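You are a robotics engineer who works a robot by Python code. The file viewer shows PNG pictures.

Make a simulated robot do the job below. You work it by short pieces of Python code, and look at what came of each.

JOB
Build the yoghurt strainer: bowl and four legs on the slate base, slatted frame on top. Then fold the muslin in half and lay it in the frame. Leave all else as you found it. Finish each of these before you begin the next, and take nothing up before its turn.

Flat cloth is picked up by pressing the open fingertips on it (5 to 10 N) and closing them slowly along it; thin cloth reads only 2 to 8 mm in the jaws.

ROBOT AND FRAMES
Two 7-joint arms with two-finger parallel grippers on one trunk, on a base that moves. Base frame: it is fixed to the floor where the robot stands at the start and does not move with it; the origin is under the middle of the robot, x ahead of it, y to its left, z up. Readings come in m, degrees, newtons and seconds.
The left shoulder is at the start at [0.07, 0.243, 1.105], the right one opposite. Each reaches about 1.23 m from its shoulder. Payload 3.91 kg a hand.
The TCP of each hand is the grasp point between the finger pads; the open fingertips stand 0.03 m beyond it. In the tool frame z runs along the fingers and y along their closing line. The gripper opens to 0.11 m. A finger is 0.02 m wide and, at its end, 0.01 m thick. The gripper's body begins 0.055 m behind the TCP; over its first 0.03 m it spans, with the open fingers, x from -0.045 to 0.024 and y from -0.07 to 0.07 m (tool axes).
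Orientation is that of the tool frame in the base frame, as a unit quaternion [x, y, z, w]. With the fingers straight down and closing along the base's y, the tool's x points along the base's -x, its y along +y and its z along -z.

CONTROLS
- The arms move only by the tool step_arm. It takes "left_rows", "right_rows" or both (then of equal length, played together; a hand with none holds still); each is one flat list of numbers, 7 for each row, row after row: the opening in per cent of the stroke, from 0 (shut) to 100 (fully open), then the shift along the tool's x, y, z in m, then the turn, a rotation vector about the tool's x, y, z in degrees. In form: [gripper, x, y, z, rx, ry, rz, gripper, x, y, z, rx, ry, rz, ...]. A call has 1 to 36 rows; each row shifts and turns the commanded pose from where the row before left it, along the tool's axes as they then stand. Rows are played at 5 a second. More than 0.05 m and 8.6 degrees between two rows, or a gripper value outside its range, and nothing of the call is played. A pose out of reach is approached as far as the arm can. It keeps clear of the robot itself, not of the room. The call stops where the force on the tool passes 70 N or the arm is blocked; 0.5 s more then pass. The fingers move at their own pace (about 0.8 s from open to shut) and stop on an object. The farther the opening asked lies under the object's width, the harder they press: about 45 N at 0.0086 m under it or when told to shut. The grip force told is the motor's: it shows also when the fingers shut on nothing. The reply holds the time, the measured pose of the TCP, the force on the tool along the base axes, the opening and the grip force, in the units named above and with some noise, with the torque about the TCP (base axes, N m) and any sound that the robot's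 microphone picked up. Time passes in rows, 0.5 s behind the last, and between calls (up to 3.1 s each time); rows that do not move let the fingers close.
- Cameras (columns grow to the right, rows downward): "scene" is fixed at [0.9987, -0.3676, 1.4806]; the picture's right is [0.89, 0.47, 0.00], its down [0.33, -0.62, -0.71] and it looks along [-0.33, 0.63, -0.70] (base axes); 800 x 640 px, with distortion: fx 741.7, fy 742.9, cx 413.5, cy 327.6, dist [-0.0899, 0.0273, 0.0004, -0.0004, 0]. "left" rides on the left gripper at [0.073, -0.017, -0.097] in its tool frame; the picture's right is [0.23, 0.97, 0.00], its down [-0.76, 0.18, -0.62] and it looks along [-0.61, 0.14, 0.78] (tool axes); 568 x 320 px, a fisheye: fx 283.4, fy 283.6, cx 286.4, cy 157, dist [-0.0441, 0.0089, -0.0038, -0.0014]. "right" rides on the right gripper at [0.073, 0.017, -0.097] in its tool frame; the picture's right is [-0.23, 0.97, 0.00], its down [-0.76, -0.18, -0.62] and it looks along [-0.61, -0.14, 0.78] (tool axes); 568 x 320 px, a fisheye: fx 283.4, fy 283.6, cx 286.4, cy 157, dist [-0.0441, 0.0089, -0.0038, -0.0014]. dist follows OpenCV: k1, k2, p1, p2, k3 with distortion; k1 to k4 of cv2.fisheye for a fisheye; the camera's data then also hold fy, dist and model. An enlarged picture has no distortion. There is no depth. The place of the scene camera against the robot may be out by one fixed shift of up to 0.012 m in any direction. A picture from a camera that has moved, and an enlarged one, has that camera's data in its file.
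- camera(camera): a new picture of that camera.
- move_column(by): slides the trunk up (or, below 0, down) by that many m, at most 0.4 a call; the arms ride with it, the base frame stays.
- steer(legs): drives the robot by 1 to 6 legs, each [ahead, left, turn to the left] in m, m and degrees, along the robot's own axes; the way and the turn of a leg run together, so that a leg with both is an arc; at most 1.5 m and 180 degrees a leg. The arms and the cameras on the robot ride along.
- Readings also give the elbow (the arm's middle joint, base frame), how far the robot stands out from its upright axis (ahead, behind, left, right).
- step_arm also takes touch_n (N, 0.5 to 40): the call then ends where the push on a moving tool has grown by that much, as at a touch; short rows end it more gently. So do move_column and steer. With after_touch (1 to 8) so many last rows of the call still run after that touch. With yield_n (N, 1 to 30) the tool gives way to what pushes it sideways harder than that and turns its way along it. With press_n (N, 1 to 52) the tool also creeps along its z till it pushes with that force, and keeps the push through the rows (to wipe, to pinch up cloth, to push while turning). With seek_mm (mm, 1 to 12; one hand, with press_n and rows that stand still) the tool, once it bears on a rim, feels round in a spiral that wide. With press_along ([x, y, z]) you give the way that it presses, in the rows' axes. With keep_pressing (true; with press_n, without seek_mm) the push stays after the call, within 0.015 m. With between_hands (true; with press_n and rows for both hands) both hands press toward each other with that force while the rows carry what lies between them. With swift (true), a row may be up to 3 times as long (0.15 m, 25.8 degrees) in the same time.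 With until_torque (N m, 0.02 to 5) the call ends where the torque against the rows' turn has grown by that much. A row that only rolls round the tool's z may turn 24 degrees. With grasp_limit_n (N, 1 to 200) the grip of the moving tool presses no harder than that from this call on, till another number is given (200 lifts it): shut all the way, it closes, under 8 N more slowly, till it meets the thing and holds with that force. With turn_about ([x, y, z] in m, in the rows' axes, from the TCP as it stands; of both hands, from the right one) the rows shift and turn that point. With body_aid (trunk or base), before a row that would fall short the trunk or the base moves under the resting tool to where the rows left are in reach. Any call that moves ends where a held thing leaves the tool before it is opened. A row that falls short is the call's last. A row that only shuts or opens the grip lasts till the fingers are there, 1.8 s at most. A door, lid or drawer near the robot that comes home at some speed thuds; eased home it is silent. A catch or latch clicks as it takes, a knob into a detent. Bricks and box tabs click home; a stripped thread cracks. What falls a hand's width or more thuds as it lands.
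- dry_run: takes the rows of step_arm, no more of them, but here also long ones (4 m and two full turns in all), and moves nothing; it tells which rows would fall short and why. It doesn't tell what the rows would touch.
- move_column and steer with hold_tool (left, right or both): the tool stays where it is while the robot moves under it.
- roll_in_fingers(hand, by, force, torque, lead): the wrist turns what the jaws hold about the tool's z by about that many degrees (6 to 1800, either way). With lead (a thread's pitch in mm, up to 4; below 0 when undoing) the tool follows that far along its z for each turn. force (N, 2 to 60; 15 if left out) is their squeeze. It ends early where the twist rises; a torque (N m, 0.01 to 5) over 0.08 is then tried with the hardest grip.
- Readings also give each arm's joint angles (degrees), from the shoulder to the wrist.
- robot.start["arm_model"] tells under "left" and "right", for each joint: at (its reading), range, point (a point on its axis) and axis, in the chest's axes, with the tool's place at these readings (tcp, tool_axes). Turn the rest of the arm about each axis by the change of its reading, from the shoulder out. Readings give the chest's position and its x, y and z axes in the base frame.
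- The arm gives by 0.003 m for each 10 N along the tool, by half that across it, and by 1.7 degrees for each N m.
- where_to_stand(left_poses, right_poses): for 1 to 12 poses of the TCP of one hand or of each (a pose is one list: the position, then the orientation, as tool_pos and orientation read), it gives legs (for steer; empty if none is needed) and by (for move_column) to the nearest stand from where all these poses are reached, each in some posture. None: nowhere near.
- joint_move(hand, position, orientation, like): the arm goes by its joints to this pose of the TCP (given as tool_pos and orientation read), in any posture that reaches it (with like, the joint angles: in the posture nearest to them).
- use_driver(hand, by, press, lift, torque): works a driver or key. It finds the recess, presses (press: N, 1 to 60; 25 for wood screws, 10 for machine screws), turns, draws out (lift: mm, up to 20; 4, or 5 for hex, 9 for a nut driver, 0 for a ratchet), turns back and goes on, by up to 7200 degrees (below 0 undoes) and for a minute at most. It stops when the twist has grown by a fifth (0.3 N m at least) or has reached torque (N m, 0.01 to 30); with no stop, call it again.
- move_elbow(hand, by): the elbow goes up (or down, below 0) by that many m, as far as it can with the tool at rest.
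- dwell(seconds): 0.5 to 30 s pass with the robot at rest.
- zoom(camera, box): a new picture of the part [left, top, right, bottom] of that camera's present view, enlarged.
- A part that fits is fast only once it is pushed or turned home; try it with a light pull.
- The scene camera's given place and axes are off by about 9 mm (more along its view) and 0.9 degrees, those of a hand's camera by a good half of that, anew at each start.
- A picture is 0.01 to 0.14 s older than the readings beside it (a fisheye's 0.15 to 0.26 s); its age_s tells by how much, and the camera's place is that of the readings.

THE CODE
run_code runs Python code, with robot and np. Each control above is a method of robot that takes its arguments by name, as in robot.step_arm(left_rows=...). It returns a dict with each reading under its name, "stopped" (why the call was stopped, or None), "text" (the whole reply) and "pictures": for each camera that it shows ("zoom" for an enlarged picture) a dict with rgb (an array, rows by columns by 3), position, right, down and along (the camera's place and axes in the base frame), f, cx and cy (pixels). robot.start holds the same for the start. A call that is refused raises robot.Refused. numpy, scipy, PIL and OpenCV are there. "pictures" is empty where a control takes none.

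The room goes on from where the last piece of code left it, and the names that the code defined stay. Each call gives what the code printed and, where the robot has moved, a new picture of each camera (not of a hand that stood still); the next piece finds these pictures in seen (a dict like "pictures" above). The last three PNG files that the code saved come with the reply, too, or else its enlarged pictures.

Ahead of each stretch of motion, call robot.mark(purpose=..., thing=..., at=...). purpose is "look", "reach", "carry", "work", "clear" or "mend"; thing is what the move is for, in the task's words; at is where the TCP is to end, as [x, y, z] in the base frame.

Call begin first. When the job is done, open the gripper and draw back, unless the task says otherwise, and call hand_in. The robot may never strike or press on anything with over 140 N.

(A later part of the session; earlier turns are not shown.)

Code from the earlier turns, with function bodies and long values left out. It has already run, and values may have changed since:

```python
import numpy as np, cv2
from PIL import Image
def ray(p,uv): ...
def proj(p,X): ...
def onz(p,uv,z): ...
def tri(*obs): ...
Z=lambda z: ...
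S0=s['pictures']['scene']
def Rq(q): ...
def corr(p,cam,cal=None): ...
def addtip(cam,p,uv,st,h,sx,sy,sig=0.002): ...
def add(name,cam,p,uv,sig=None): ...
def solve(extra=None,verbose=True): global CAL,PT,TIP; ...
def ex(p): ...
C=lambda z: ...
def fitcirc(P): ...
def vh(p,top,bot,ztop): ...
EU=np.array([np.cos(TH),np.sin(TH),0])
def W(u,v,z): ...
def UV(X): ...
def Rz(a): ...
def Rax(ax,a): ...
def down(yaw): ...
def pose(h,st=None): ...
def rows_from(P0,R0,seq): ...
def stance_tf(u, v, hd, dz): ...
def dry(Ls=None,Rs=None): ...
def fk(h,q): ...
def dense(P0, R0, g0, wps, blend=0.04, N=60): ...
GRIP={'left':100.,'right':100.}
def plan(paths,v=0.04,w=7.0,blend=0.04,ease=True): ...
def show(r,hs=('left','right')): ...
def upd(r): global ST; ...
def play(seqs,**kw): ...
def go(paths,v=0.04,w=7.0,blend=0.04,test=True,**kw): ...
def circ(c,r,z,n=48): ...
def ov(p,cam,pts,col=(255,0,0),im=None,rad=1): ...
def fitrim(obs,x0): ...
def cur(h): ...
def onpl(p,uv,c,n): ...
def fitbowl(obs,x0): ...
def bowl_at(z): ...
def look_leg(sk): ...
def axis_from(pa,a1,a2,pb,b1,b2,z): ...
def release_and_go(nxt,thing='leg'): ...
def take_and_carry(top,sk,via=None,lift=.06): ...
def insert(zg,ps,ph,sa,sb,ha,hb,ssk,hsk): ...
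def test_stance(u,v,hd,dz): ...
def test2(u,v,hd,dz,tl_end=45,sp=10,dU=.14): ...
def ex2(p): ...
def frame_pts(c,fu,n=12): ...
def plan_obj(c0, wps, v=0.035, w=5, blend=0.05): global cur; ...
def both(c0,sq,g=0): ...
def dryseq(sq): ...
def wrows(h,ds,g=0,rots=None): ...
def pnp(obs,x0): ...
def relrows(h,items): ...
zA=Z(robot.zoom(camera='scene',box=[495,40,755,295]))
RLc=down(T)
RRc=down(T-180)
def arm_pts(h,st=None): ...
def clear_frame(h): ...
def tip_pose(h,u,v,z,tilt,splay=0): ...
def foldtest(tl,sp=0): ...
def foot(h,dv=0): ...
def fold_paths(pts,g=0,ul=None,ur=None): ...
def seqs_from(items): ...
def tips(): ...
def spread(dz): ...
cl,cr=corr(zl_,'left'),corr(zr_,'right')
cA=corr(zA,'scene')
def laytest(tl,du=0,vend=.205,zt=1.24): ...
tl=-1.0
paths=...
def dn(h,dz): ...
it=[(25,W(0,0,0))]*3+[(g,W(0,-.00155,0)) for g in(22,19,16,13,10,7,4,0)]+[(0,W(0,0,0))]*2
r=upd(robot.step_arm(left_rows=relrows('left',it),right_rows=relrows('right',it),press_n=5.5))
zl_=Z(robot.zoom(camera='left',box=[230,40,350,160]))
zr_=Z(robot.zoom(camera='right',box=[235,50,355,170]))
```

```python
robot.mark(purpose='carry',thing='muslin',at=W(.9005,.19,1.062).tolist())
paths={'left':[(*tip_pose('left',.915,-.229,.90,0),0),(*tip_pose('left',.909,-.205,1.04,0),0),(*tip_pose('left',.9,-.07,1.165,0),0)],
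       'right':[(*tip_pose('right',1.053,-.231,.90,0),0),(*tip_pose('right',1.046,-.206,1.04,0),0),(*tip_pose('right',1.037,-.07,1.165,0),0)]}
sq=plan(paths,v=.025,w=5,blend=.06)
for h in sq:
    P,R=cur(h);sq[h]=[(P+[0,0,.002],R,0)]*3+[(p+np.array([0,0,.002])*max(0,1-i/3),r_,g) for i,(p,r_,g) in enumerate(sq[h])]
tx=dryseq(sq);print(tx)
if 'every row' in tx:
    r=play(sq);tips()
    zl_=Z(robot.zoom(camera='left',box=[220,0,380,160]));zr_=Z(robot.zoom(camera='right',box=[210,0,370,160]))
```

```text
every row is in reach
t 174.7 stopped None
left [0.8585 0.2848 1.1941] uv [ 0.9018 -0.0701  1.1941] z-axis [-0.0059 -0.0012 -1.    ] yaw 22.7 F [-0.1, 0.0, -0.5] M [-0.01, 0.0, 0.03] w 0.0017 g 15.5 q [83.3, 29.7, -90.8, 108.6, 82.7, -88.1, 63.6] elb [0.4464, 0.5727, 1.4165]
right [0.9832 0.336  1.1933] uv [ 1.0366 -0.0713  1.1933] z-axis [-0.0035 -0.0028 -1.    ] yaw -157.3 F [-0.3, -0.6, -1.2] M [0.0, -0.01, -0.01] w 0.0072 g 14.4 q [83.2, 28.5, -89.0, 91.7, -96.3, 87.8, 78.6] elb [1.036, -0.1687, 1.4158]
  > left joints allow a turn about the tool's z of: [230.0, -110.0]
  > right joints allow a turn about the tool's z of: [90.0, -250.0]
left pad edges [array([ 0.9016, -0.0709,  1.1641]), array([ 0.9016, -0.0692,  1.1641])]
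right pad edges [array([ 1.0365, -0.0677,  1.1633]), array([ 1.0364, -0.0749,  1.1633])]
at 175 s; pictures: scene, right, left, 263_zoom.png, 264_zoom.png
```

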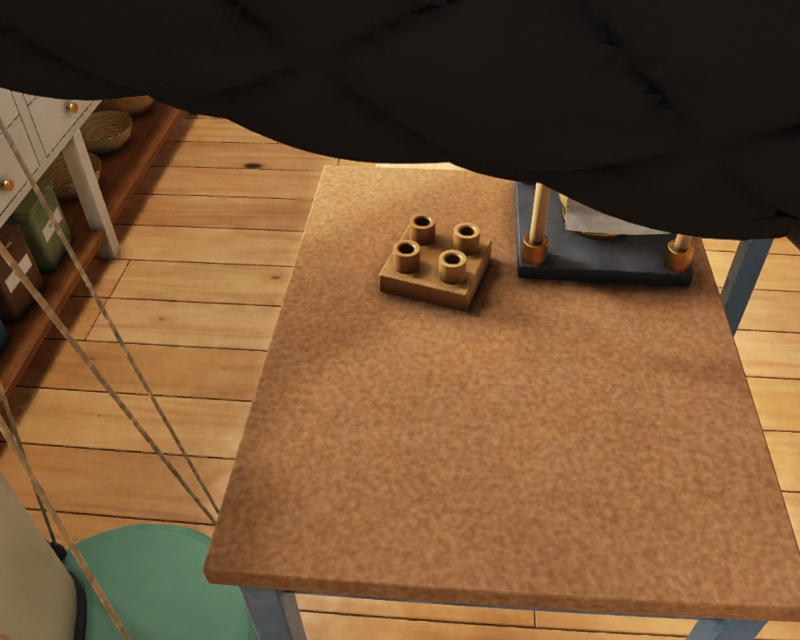

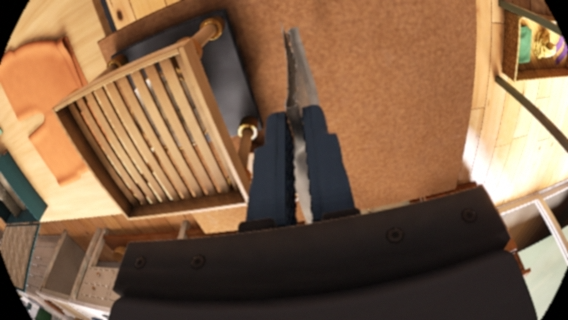

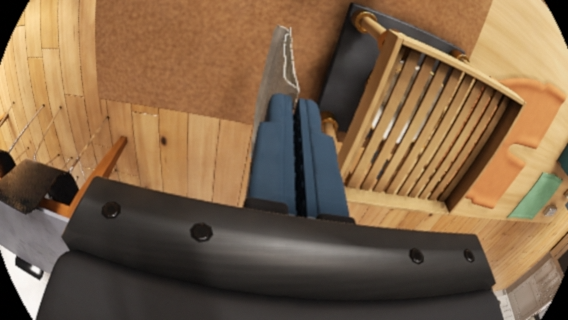

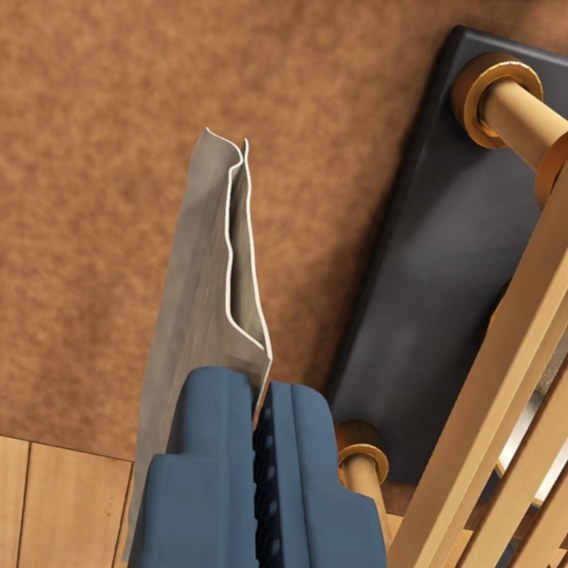

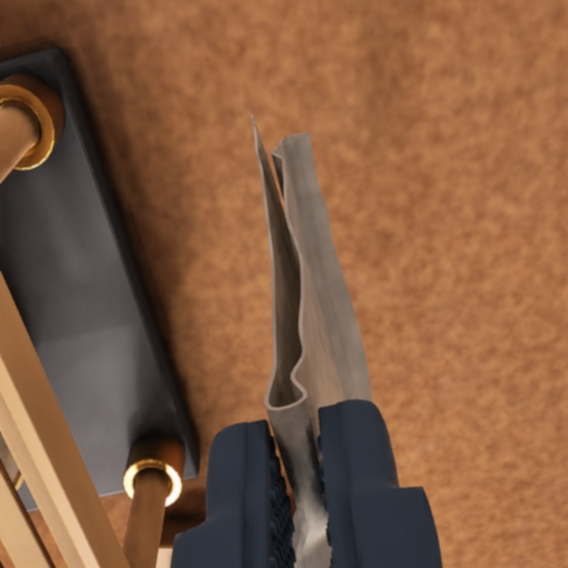

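```python
pts=[(.055,1.16,0),(.125,1.105,-12),(.168,1.062,-20),(.188,1.043,-22)]
paths={'left':[(*tip_pose('left',.8995,v,z,t),0) for v,z,t in pts],'right':[(*tip_pose('right',1.0365,v,z,t),0) for v,z,t in pts]}
robot.mark(purpose='carry',thing='muslin',at=paths['left'][-1][0].tolist())
r=go(paths,v=.016,w=4,blend=.04)
if r:
    tips();print(clear_frame('left'),clear_frame('right'))
    zl_=Z(robot.zoom(camera='left',box=[60,10,380,230]));zr_=Z(robot.zoom(camera='right',box=[200,10,520,230]))
```

```text
t 180.6 stopped None
left [0.7519 0.5331 1.0706] uv [0.8997 0.2001 1.0706] z-axis [ 0.143  -0.3417 -0.9289] yaw 22.8 F [-0.2, 0.2, -0.7] M [0.0, 0.0, 0.03] w 0.0017 g 15.6 q [70.1, 52.4, -85.9, 97.8, 95.6, -69.3, 25.7] elb [0.2244, 0.6182, 1.3517]
right [0.8792 0.5872 1.0729] uv [1.0381 0.2006 1.0729] z-axis [ 0.1445 -0.3472 -0.9266] yaw -157.1 F [0.1, 0.4, -0.4] M [0.03, 0.02, 0.04] w 0.0072 g 14.6 q [79.1, -14.5, -99.4, 35.8, -99.8, 97.2, 66.9] elb [0.7997, 0.1506, 1.3705]
  > left joints allow a turn about the tool's z of: [190.0, -150.0]
  > right joints allow a turn about the tool's z of: [110.0, -230.0]
left pad edges [array([0.8997, 0.1882, 1.043 ]), array([0.8997, 0.1897, 1.0424])]
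right pad edges [array([1.038 , 0.1927, 1.0437]), array([1.038 , 0.186 , 1.0465])]
(0.15, array([0.4464, 0.4829, 1.3517])) (0.152, array([ 0.7956, -0.1711,  1.3705]))
at 181 s; pictures: scene, right, left, 268_zoom.png, 269_zoom.png
```

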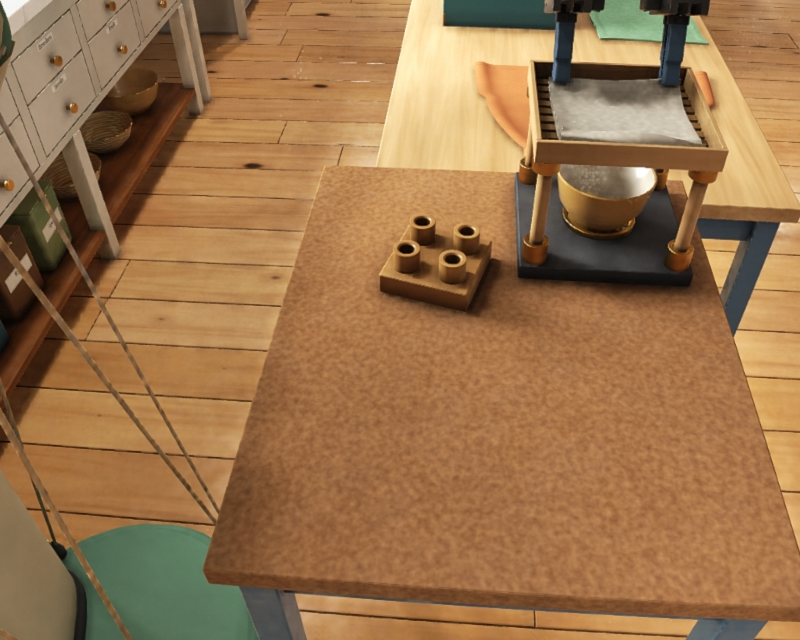

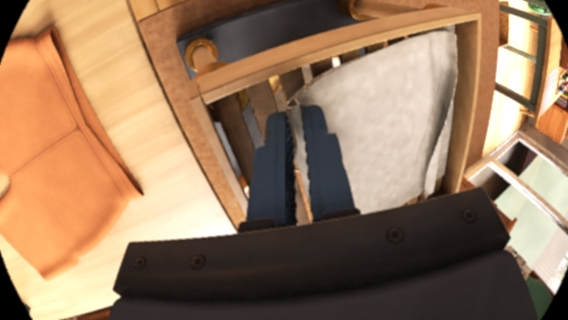

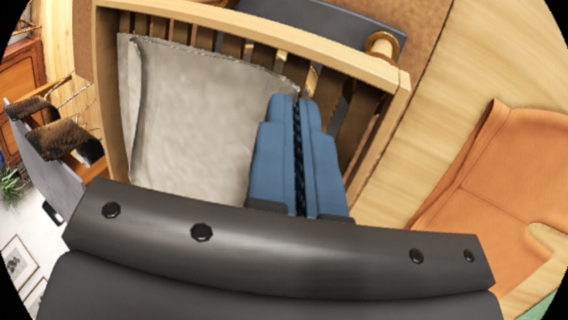

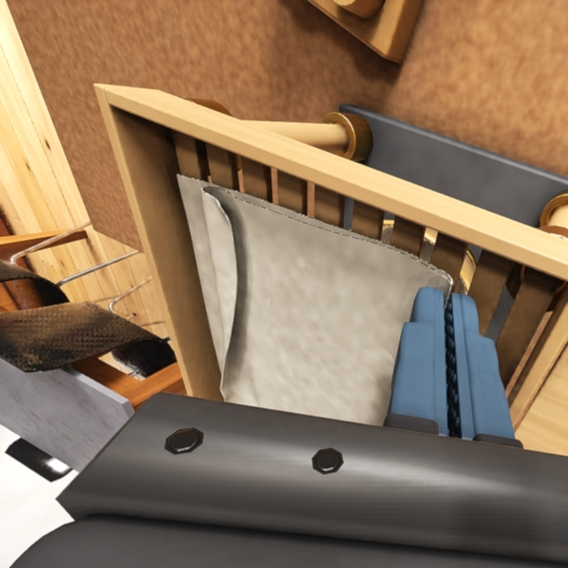

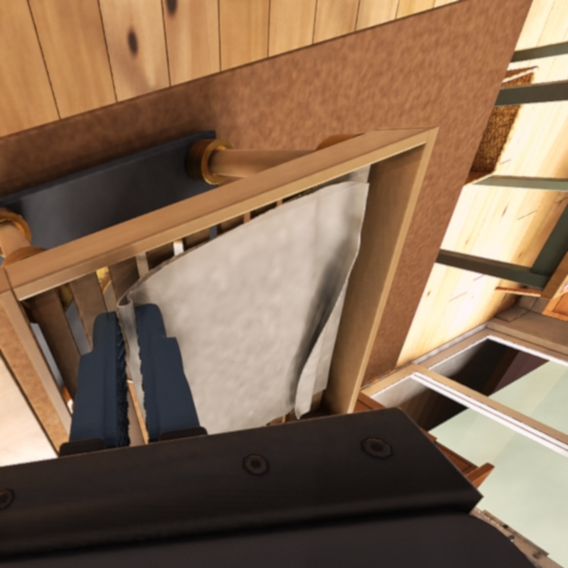

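```python
za_=Z(robot.zoom(camera='left',box=[100,20,180,100]));zb_=Z(robot.zoom(camera='right',box=[395,100,475,210]))
zs_=Z(robot.zoom(camera='scene',box=[525,45,735,175]))
cl,cr=corr(zl_,'left'),corr(zr_,'right')
print(UV(onz(cl,(177,175),1.026)),UV(onz(cl,(203,188),1.03)),UV(onz(cr,(368,183),1.028)),UV(onz(cr,(326,388),1.026)))
```

```text
[0.8951 0.0285 1.026 ] [0.8943 0.0501 1.03  ] [1.0517 0.0318 1.028 ] [0.8925 0.0281 1.026 ]
at 181 s; pictures: 271_zoom.png, 272_zoom.png, 273_zoom.png
```

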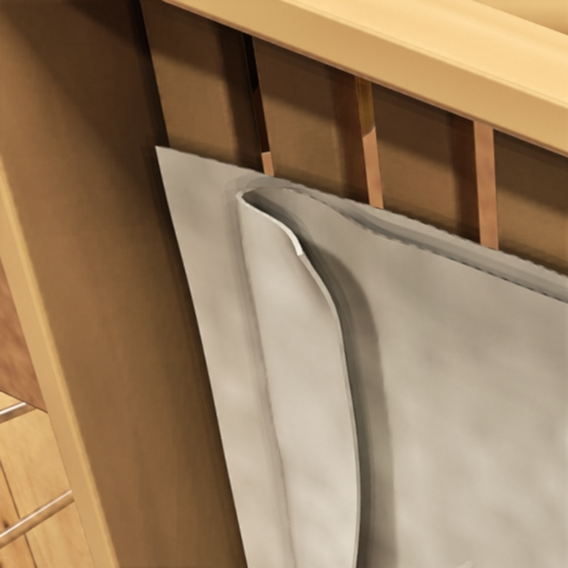

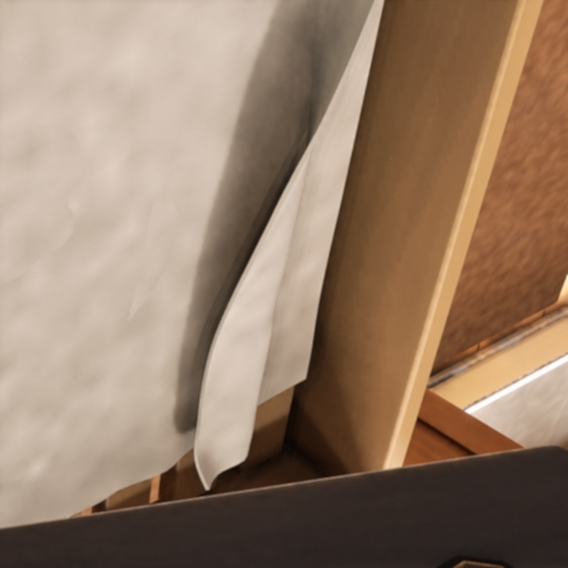

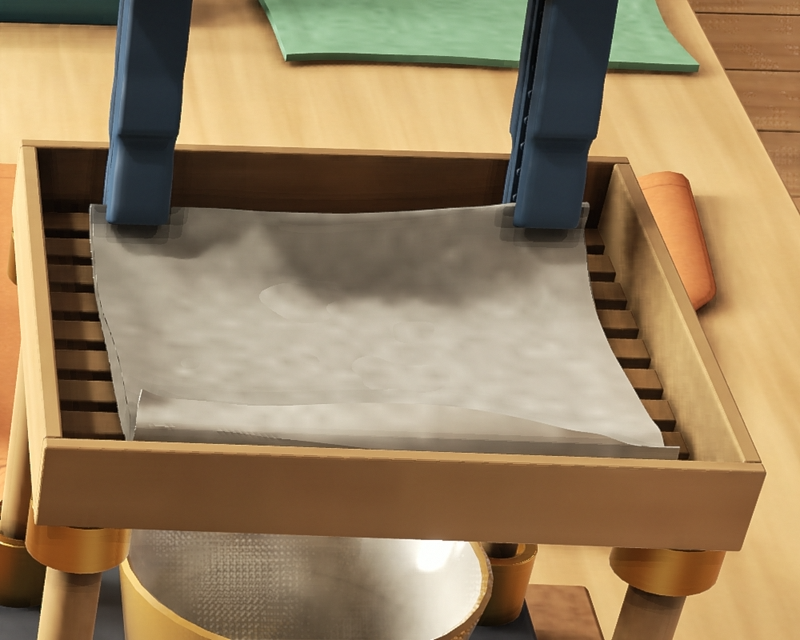

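```python
robot.mark(purpose='carry',thing='muslin',at=tip_pose('left',.897,.205,1.036,-22)[0].tolist())
items=[(.194,1.040,-22,0),(.200,1.037,-22,0),(.205,1.036,-22,0)]
sq={'left':[(*tip_pose('left',.8985,v,z,t),g) for v,z,t,g in items],'right':[(*tip_pose('right',1.0365,v-.001,z+.0005,t),g) for v,z,t,g in items]}
print(dryseq(sq));r=play(sq);tips()
robot.mark(purpose='clear',thing='muslin',at=tip_pose('left',.905,.15,1.09,-5)[0].tolist())
items=[(.2035,1.037,-22,7),(.2015,1.038,-22,13),(.2005,1.043,-22,15),(.2005,1.055,-20,16),(.195,1.072,-16,22),(.18,1.086,-11,34),(.16,1.092,-6,46),(.145,1.092,-2,56),(.14,1.092,0,60)]
sq={'left':[(*tip_pose('left',.8985+.001*max(0,i-3),v,z,t),g) for i,(v,z,t,g) in enumerate(items)],'right':[(*tip_pose('right',1.0365+.001*max(0,i-3),v-.001,z,t),g) for i,(v,z,t,g) in enumerate(items)]}
tx=dryseq(sq);print(tx)
if 'every row' in tx:
    r=play(sq);tips()
    zl_=Z(robot.zoom(camera='left',box=[110,10,390,230]));zr_=Z(robot.zoom(camera='right',box=[190,10,470,230]))
    zs_=Z(robot.zoom(camera='scene',box=[525,45,735,175]))
```

```text
every row is in reach
t 181.8 stopped None
left [0.7444 0.5455 1.0631] uv [0.8976 0.2144 1.0631] z-axis [ 0.1487 -0.3502 -0.9248] yaw 22.8 F [-0.4, -0.1, 1.0] M [0.0, 0.02, -0.06] w 0.0017 g 15.1 q [69.3, 53.0, -85.5, 96.6, 96.4, -69.1, 23.5] elb [0.2192, 0.6158, 1.35]
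right [0.8738 0.6001 1.0627] uv [1.0381 0.2146 1.0627] z-axis [ 0.1442 -0.3474 -0.9266] yaw -157.2 F [-0.1, -0.1, 0.5] M [0.0, 0.06, 0.0] w 0.0072 g 14.4 q [76.7, -18.1, -95.1, 28.8, -105.4, 97.7, 63.7] elb [0.7682, 0.1666, 1.3526]
  > left joints allow a turn about the tool's z of: [190.0, -150.0]
  > right joints allow a turn about the tool's z of: [110.0, -230.0]
left pad edges [array([0.8977, 0.2022, 1.0357]), array([0.8977, 0.2038, 1.035 ])]
right pad edges [array([1.038 , 0.2067, 1.0335]), array([1.038 , 0.2   , 1.0363])]
every row is in reach
t 184.9 stopped None
left [0.7795 0.4783 1.124 ] uv [0.9039 0.1389 1.124 ] z-axis [-0.0051 -0.0051 -1.    ] yaw 23.0 F [-0.4, 0.2, 0.1] M [0.01, 0.0, -0.01] w 0.0659 g 0.1 q [79.2, 45.9, -92.1, 105.0, 79.8, -82.3, 44.9] elb [0.2981, 0.6163, 1.3953]
right [0.9044 0.5307 1.1218] uv [1.0394 0.1388 1.1218] z-axis [ 0.0059  0.0012 -1.    ] yaw -157.0 F [0.4, -1.0, -0.3] M [0.02, 0.01, 0.02] w 0.0664 g 0.0 q [77.5, 5.6, -86.6, 66.6, -103.1, 86.6, 76.1] elb [0.9364, 0.0185, 1.3553]
  > left joints allow a turn about the tool's z of: [210.0, -130.0]
  > right joints allow a turn about the tool's z of: [100.0, -240.0]
left pad edges [array([0.9038, 0.1058, 1.0941]), array([0.9037, 0.1717, 1.0939])]
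right pad edges [array([1.0395, 0.1719, 1.0918]), array([1.0397, 0.1055, 1.0918])]
at 185 s; pictures: scene, right, left, 278_zoom.png, 279_zoom.png, 280_zoom.png
```

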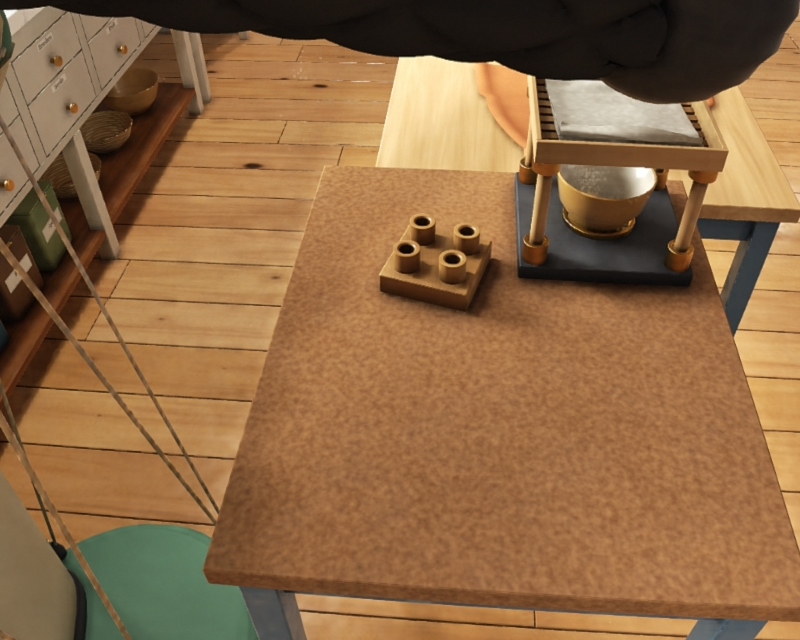

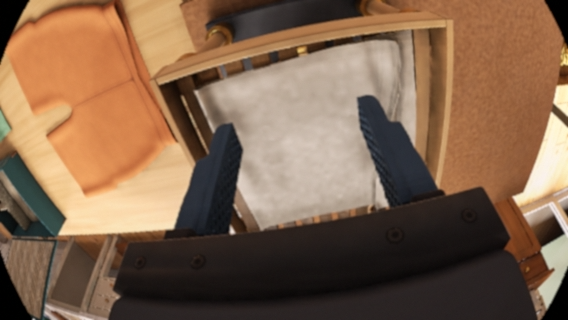

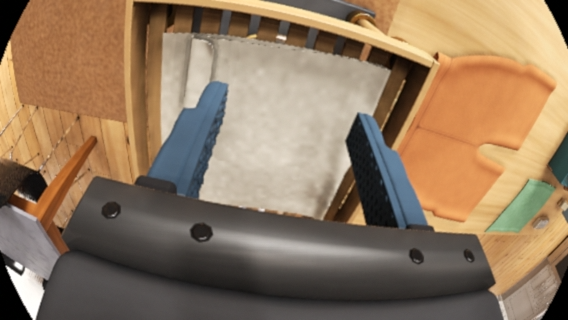

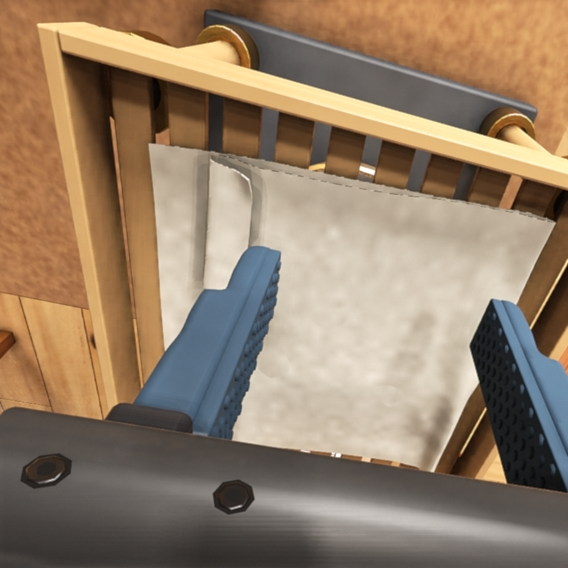

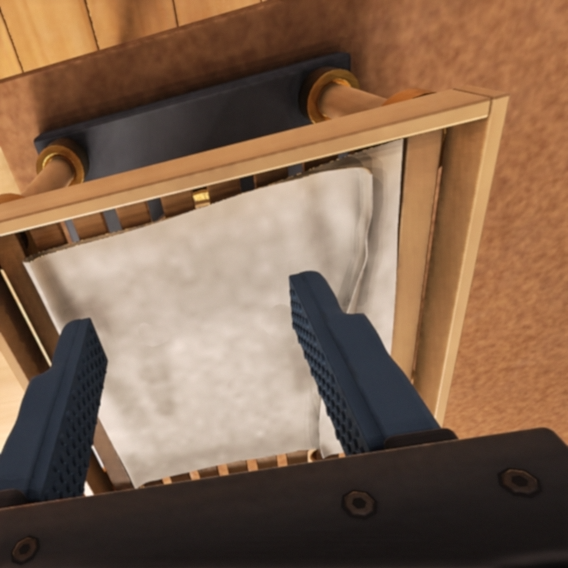

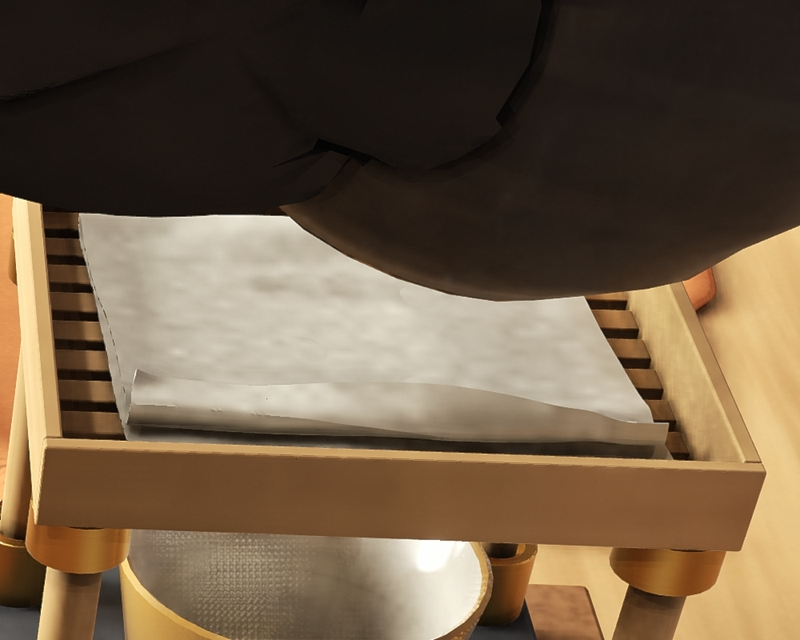

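```python
cl,cr,cs=corr(zl_,'left'),corr(zr_,'right'),corr(zs_,'scene')
for n,p,u,z in[('L low corner',cl,(148,144),1.026),('L apex',cl,(211,153),1.029),('L fold',cl,(556,221),1.028),('R low corner',cr,(402,140),1.026),('R top',cr,(370,168),1.033),('R fold',cr,(25,260),1.028),('wall in L',cl,(62,53),1.0468),('wall in R',cr,(490,115),1.0468)]:print(n,UV(onz(p,u,z)))
for n,a,b in[('L hem corner',(cl,(249,179)),(cs,(136,371))),('L apex',(cl,(211,153)),(cs,(128,421))),('R hem corner',(cr,(371,170)),(cs,(668,423))),('L fold',(cl,(556,221)),(cr,(134,487))),('R fold',(cl,(433,471)),(cr,(25,260)))]:
    X,e=tri(a,b);print(n,UV(X),e)
for u in[(260,384),(400,383),(520,403)]:print('edge',UV(onz(cs,u,1.038)))
```

```text
L low corner [0.8938 0.0412 1.026 ]
L apex [0.8903 0.0662 1.029 ]
L fold [0.883  0.2116 1.028 ]
R low corner [1.0625 0.0461 1.026 ]
R top [1.0568 0.0608 1.033 ]
R fold [1.0506 0.2148 1.028 ]
wall in L [0.8662 0.0252 1.0468]
wall in R [1.0695 0.0255 1.0468]
L hem corner [0.8924 0.0838 1.041 ] [0.0002, 0.0002]
L apex [0.8896 0.0671 1.0322] [0.0002, 0.0002]
R hem corner [1.0574 0.0634 1.0405] [0.001, 0.001]
L fold [0.882  0.2105 1.032 ] [0.0007, 0.0007]
R fold [1.0525 0.2119 1.0333] [0.0005, 0.0005]
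edge [0.9322 0.0837 1.038 ]
edge [0.9773 0.0877 1.038 ]
edge [1.0137 0.0777 1.038 ]
at 185 s; pictures: none, as the robot has not moved
```

```python
robot.mark(purpose='mend',thing='muslin',at=W(.905,.131,1.058).tolist())
tl=-.7
paths={'left':[(*tip_pose('left',.905,.132,1.06,tl),45),(*tip_pose('left',.905,.131,1.034,tl),45)],
       'right':[(*tip_pose('right',1.040,.132,1.06,tl),45),(*tip_pose('right',1.040,.131,1.034,tl),45)]}
r=go(paths,v=.015,w=5,blend=.01);tips()
zl_=Z(robot.zoom(camera='left',box=[130,30,330,210]));zr_=Z(robot.zoom(camera='right',box=[260,30,460,210]))
```

```text
t 187.1 stopped None
left [0.782  0.474  1.0626] uv [0.9046 0.1339 1.0626] z-axis [ 0.0031 -0.0055 -1.    ] yaw 22.5 F [-0.1, 0.2, 0.3] M [-0.02, 0.0, 0.04] w 0.0499 g 0.1 q [75.8, 44.5, -94.0, 102.9, 76.4, -78.3, 44.5] elb [0.3028, 0.6098, 1.3672]
right [0.9075 0.523  1.065 ] uv [1.0393 0.1305 1.065 ] z-axis [ 0.0028 -0.0035 -1.    ] yaw -157.3 F [-0.1, 0.6, -0.3] M [0.01, -0.01, 0.03] w 0.049 g 0.1 q [74.6, 5.5, -88.2, 64.7, -104.7, 83.6, 75.2] elb [0.9318, 0.0167, 1.3269]
  > left joints allow a turn about the tool's z of: [210.0, -130.0]
  > right joints allow a turn about the tool's z of: [100.0, -240.0]
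left pad edges [array([0.9045, 0.1088, 1.0328]), array([0.9047, 0.1587, 1.0324])]
right pad edges [array([1.0393, 0.1548, 1.0349]), array([1.0393, 0.1058, 1.0351])]
at 187 s; pictures: scene, right, left, 284_zoom.png, 285_zoom.png
```

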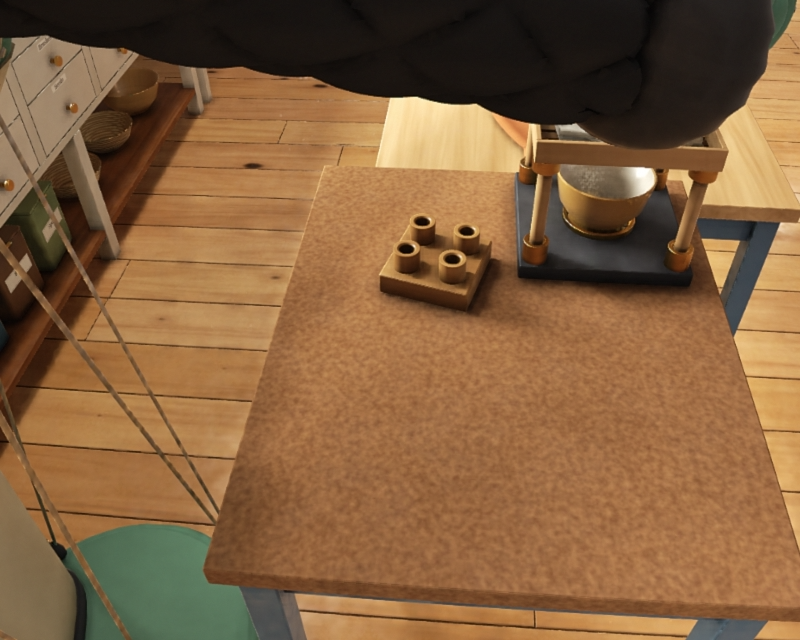

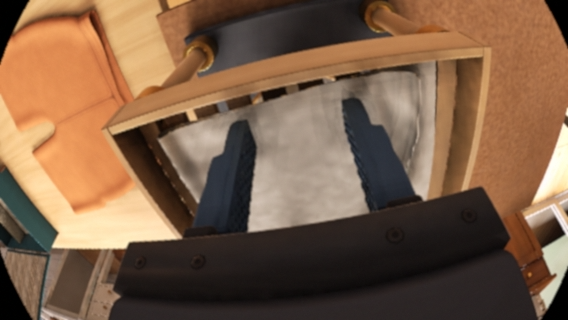

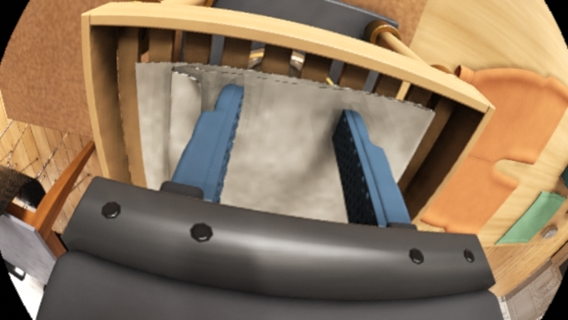

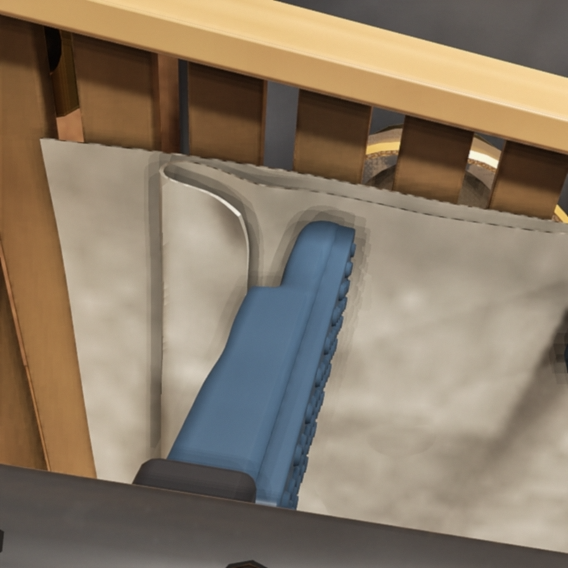

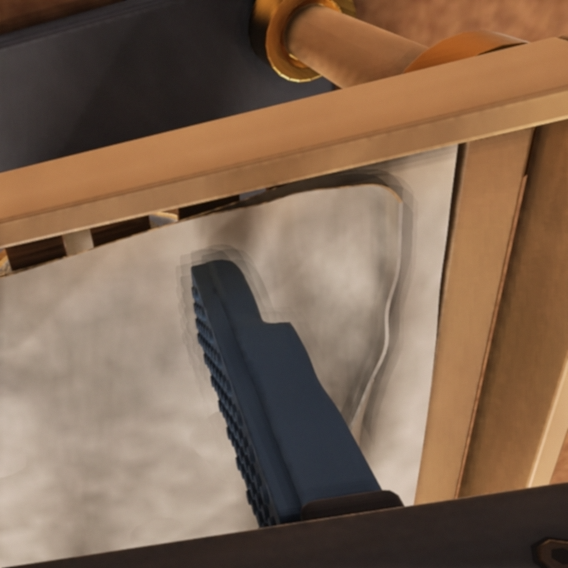

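```python
robot.mark(purpose='mend',thing='muslin',at=W(.905,.101,1.057).tolist())
def stroke(h,dz,dv,dt):
    it=[(45,W(0,dv/2,-dz/2))]*2+[(45,W(0,0,0))]*3+[(g,W(0,-.0027,0)) for g in range(50,101,5)]+[(100,W(0,0,0))]
    rows=relrows(h,it);R=pose(h)[1];rows[4:7]=list(map(float,R.T@(EU*dt)));return rows
r=upd(robot.step_arm(left_rows=stroke('left',.004,-.002,-.3),right_rows=stroke('right',.006,0,-.45),press_n=3.5));show(r);tips();GRIP['left']=GRIP['right']=100
zl_=Z(robot.zoom(camera='left',box=[90,30,290,210]));zr_=Z(robot.zoom(camera='right',box=[300,30,500,210]))
```

```text
t 190.9 stopped None
left [0.7938 0.4448 1.0587] uv [0.9041 0.1024 1.0587] z-axis [ 0.0059 -0.009  -0.9999] yaw 22.6 F [-0.1, 0.2, 4.2] M [0.24, 0.17, 0.01] w 0.1102 g 0.0 q [75.0, 42.4, -93.6, 103.4, 75.5, -78.7, 47.3] elb [0.3233, 0.6046, 1.3553]
right [0.9175 0.4975 1.059 ] uv [1.0386 0.1031 1.059 ] z-axis [ 0.0086 -0.0125 -0.9999] yaw -157.3 F [0.4, 0.8, 4.2] M [0.26, 0.06, 0.0] w 0.1101 g 0.0 q [74.3, 8.5, -88.6, 68.3, -105.0, 83.6, 75.9] elb [0.9431, -0.0067, 1.324]
  > left joints allow a turn about the tool's z of: [220.0, -130.0]
  > right joints allow a turn about the tool's z of: [100.0, -240.0]
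left pad edges [array([0.904 , 0.047 , 1.0293]), array([0.9044, 0.1572, 1.0281])]
right pad edges [array([1.0388, 0.1577, 1.0282]), array([1.0386, 0.0476, 1.0298])]
at 191 s; pictures: scene, right, left, 288_zoom.png, 289_zoom.png
```

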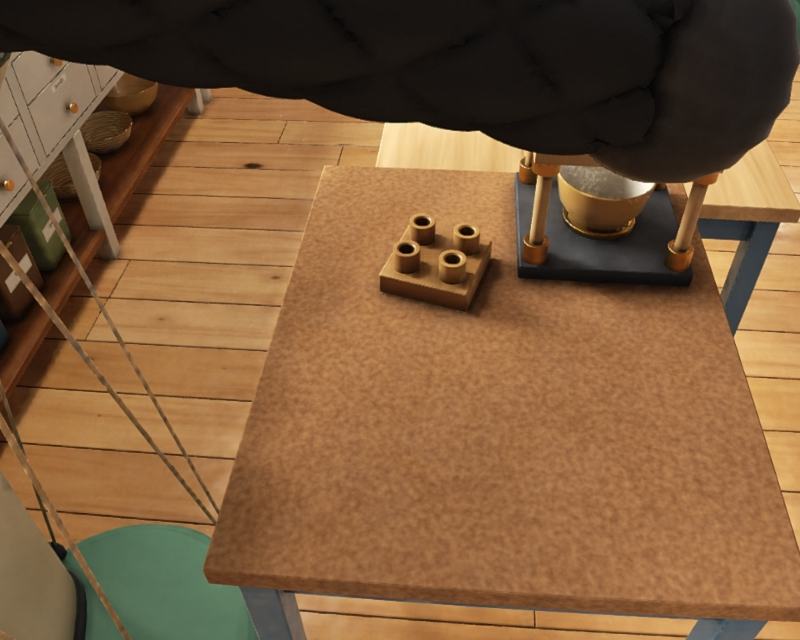

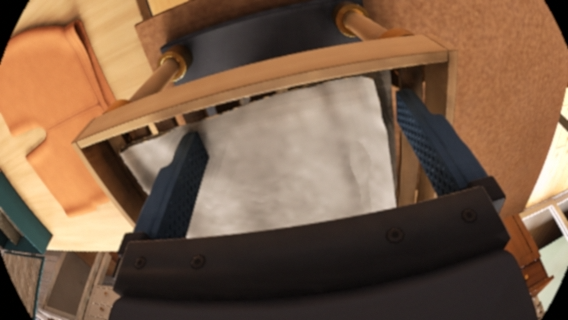

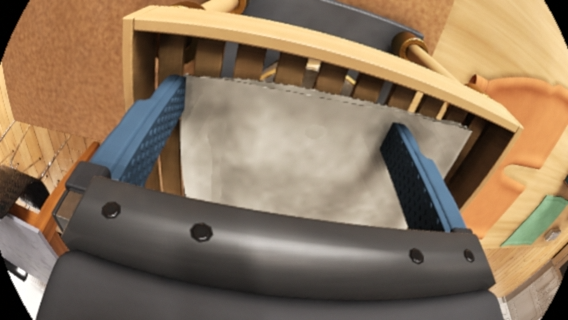

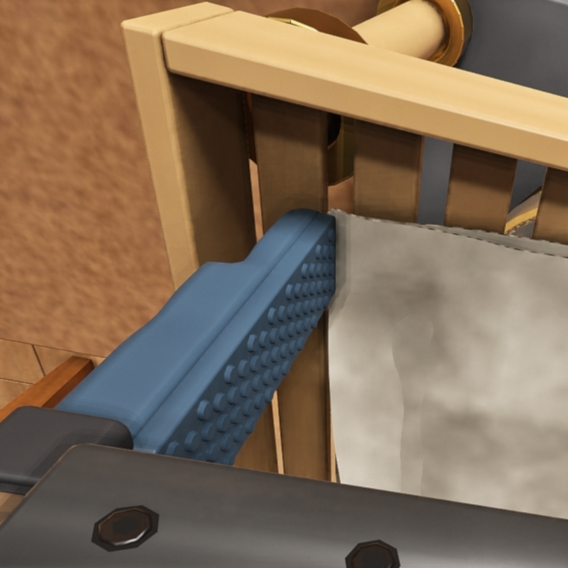

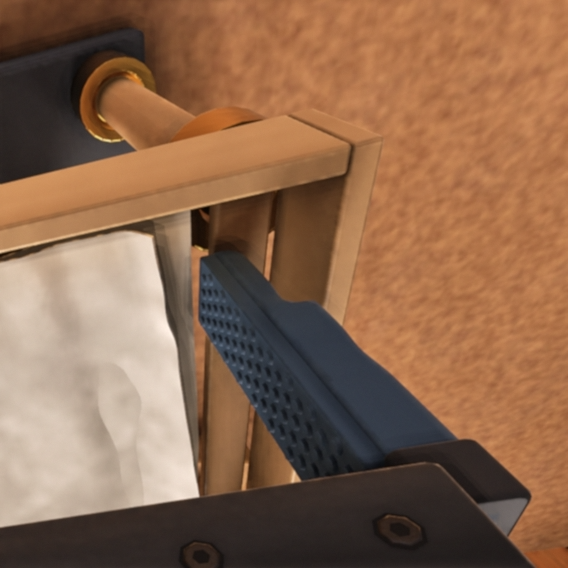

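```python
Pl,Rl=cur('left');Pr,Rr=cur('right')
robot.mark(purpose='clear',thing='muslin',at=W(.79,.15,1.27).tolist())
paths={'left':[(Pl+[0,0,.09],RLc,100),(W(.79,.15,1.27),RLc,100)],'right':[(Pr+[0,0,.09],RRc,100),(W(.97,.08,1.28),RRc,100)]}
r=go(paths,v=.03,w=5,blend=.04)
zs_=Z(robot.zoom(camera='scene',box=[525,45,735,175]))
zs2_=Z(robot.zoom(camera='scene',box=[360,40,750,320]))
zr_=Z(robot.zoom(camera='right',box=[200,0,420,160]))
```

```text
t 193.6 stopped None
left [0.6724 0.4416 1.2706] uv [0.791  0.1465 1.2706] z-axis [-0.0008  0.0039 -1.    ] yaw 23.1 F [0.0, -0.3, -0.1] M [-0.04, 0.02, 0.02] w 0.1102 g 0.0 q [86.2, 56.5, -86.1, 122.6, 87.8, -91.8, 51.0] elb [0.2064, 0.6316, 1.4546]
right [0.8658 0.4498 1.2809] uv [0.9725 0.0791 1.2809] z-axis [-0.0051  0.0051 -1.    ] yaw -157.2 F [-0.3, 0.3, -0.4] M [0.03, 0.01, -0.01] w 0.1101 g 0.0 q [84.3, 14.6, -81.6, 86.8, -96.4, 95.8, 86.8] elb [0.9909, -0.0438, 1.4266]
  > left joints allow a turn about the tool's z of: [220.0, -120.0]
  > right joints allow a turn about the tool's z of: [90.0, -250.0]
at 194 s; pictures: scene, right, left, 293_zoom.png, 294_zoom.png, 295_zoom.png
```

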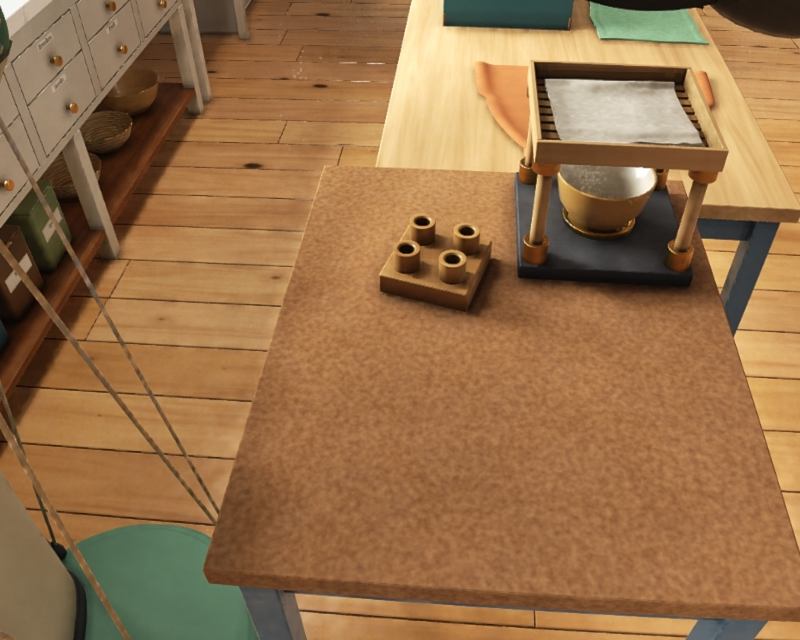

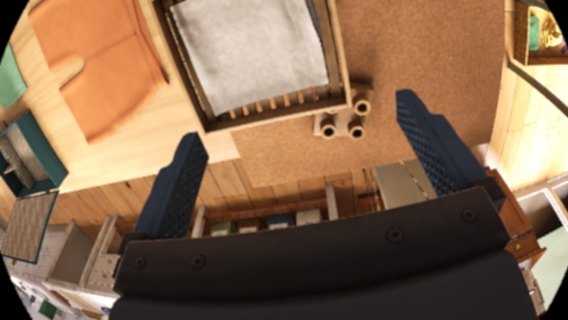

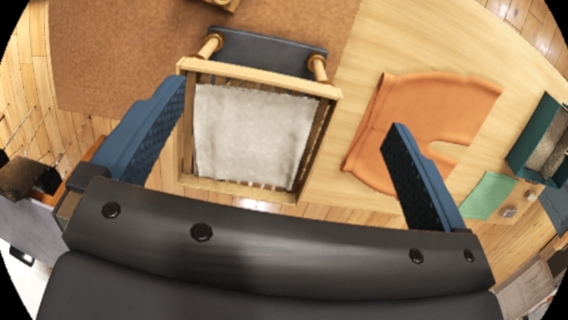

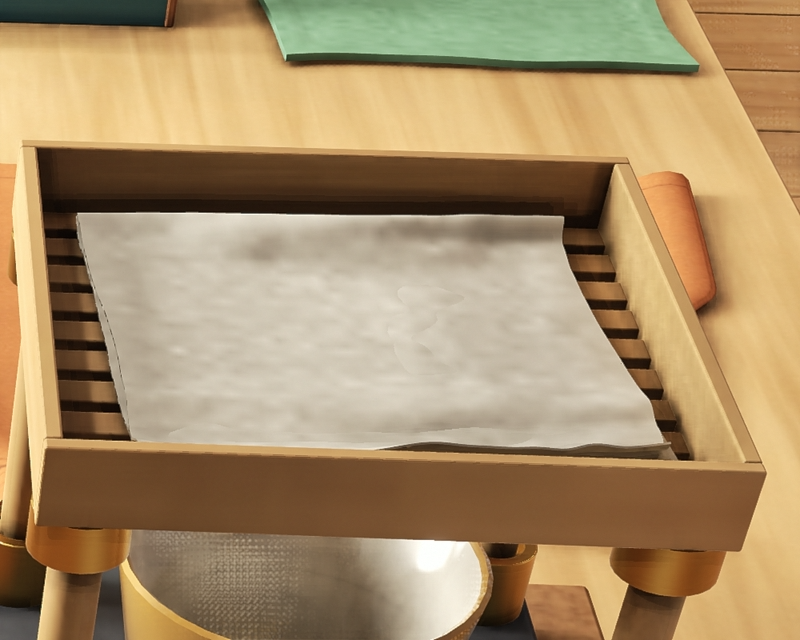

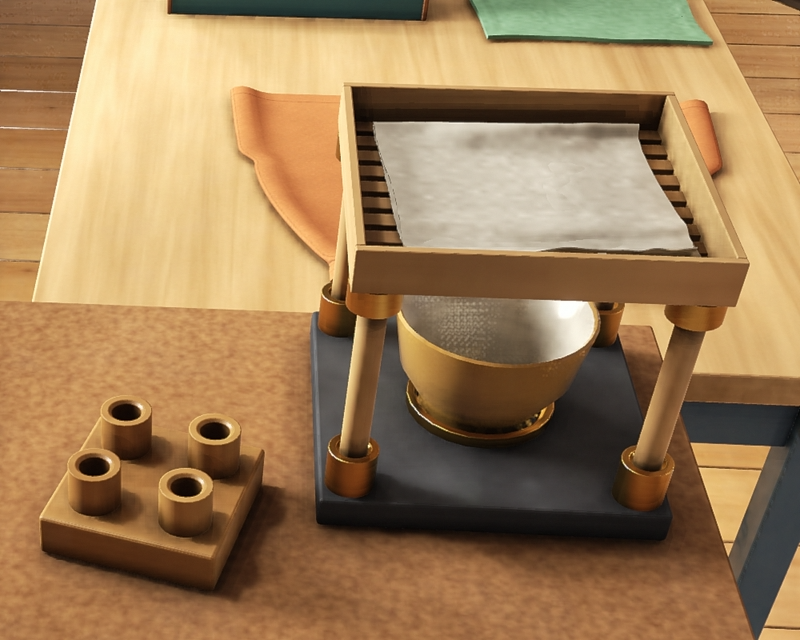

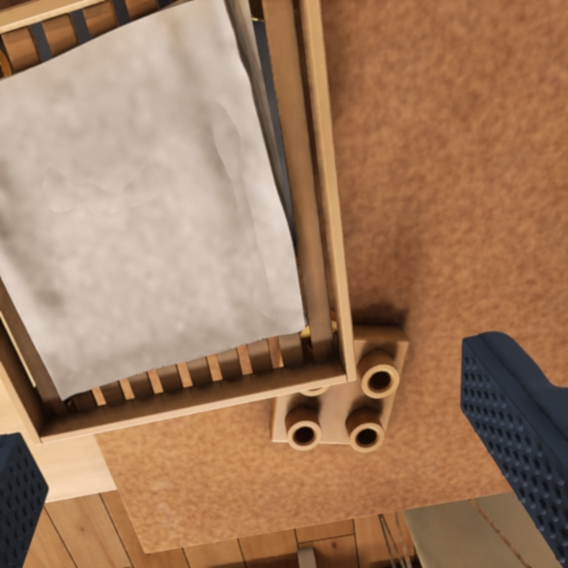

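```python
r=upd(robot.dwell(seconds=2))
zl_=Z(robot.zoom(camera='left',box=[165,20,355,210]))
zs_=Z(robot.zoom(camera='scene',box=[525,45,735,175]))
cs=corr(zs_,'scene')
print('frame top corners',[UV(onz(cs,u,1.0468)) for u in((22,141),(628,157),(766,472),(45,449))])
print('muslin corners',[UV(onz(cs,u,1.029)) for u in((77,213),(563,216),(671,446),(131,440))])
S1=robot.camera(camera='scene')['pictures']['scene']['rgb']
Image.fromarray(np.hstack([S0['rgb'][:330,300:],S1[:330,300:]])).save('cmp.png')
Image.fromarray(zl_['rgb']).save('a.png');Image.fromarray(zs_['rgb']).save('b.png')
```

```text
frame top corners [array([0.8603, 0.2385, 1.0468]), array([1.0764, 0.2416, 1.0468]), array([1.0761, 0.0255, 1.0468]), array([0.8598, 0.0224, 1.0468])]
muslin corners [array([0.8813, 0.22  , 1.029 ]), array([1.056 , 0.2308, 1.029 ]), array([1.0619, 0.0704, 1.029 ]), array([0.8908, 0.061 , 1.029 ])]
at 196 s; pictures: scene, cmp.png, a.png, b.png
```

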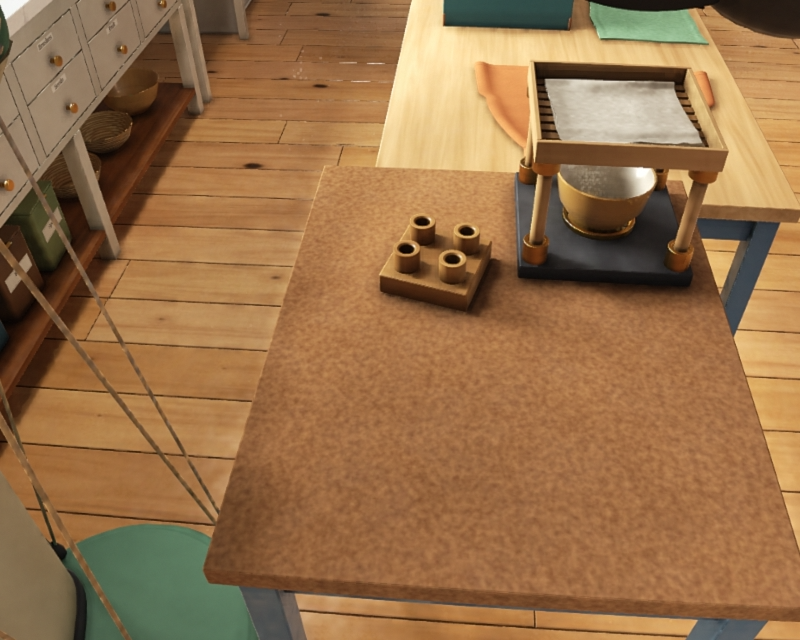

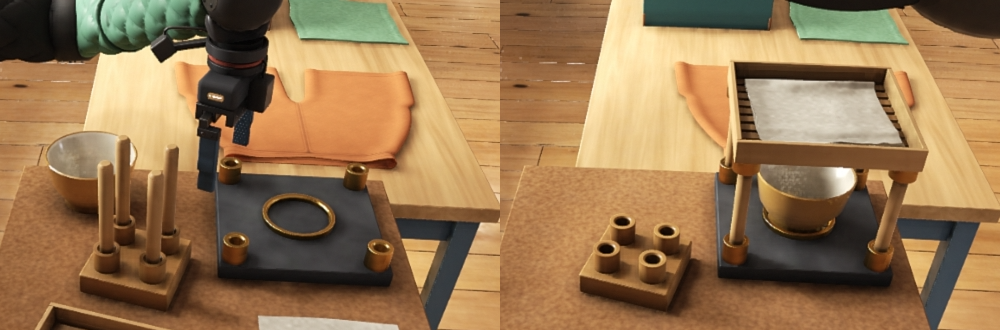

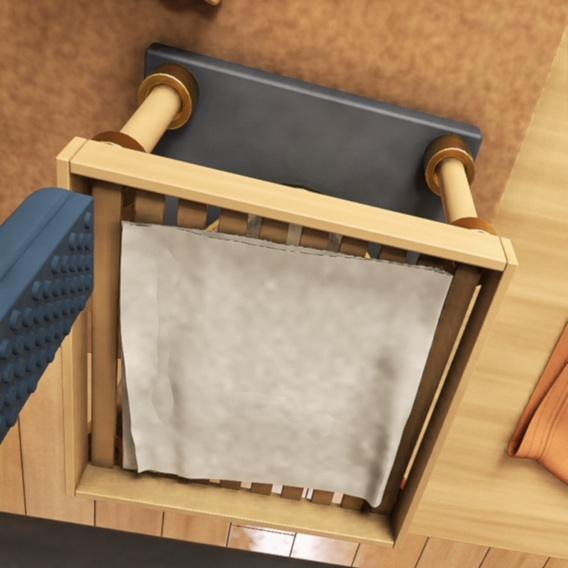

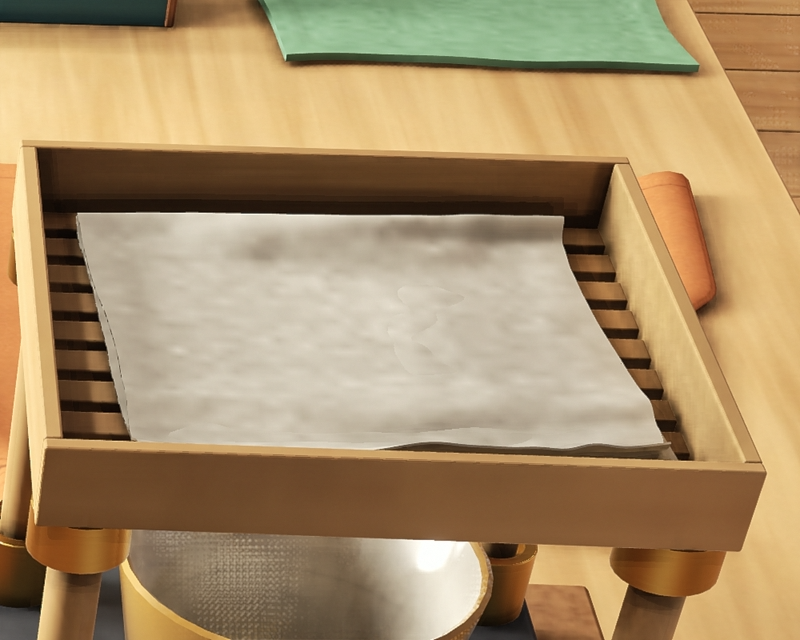

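Request:
hand_in()

```text
Handed in.
```

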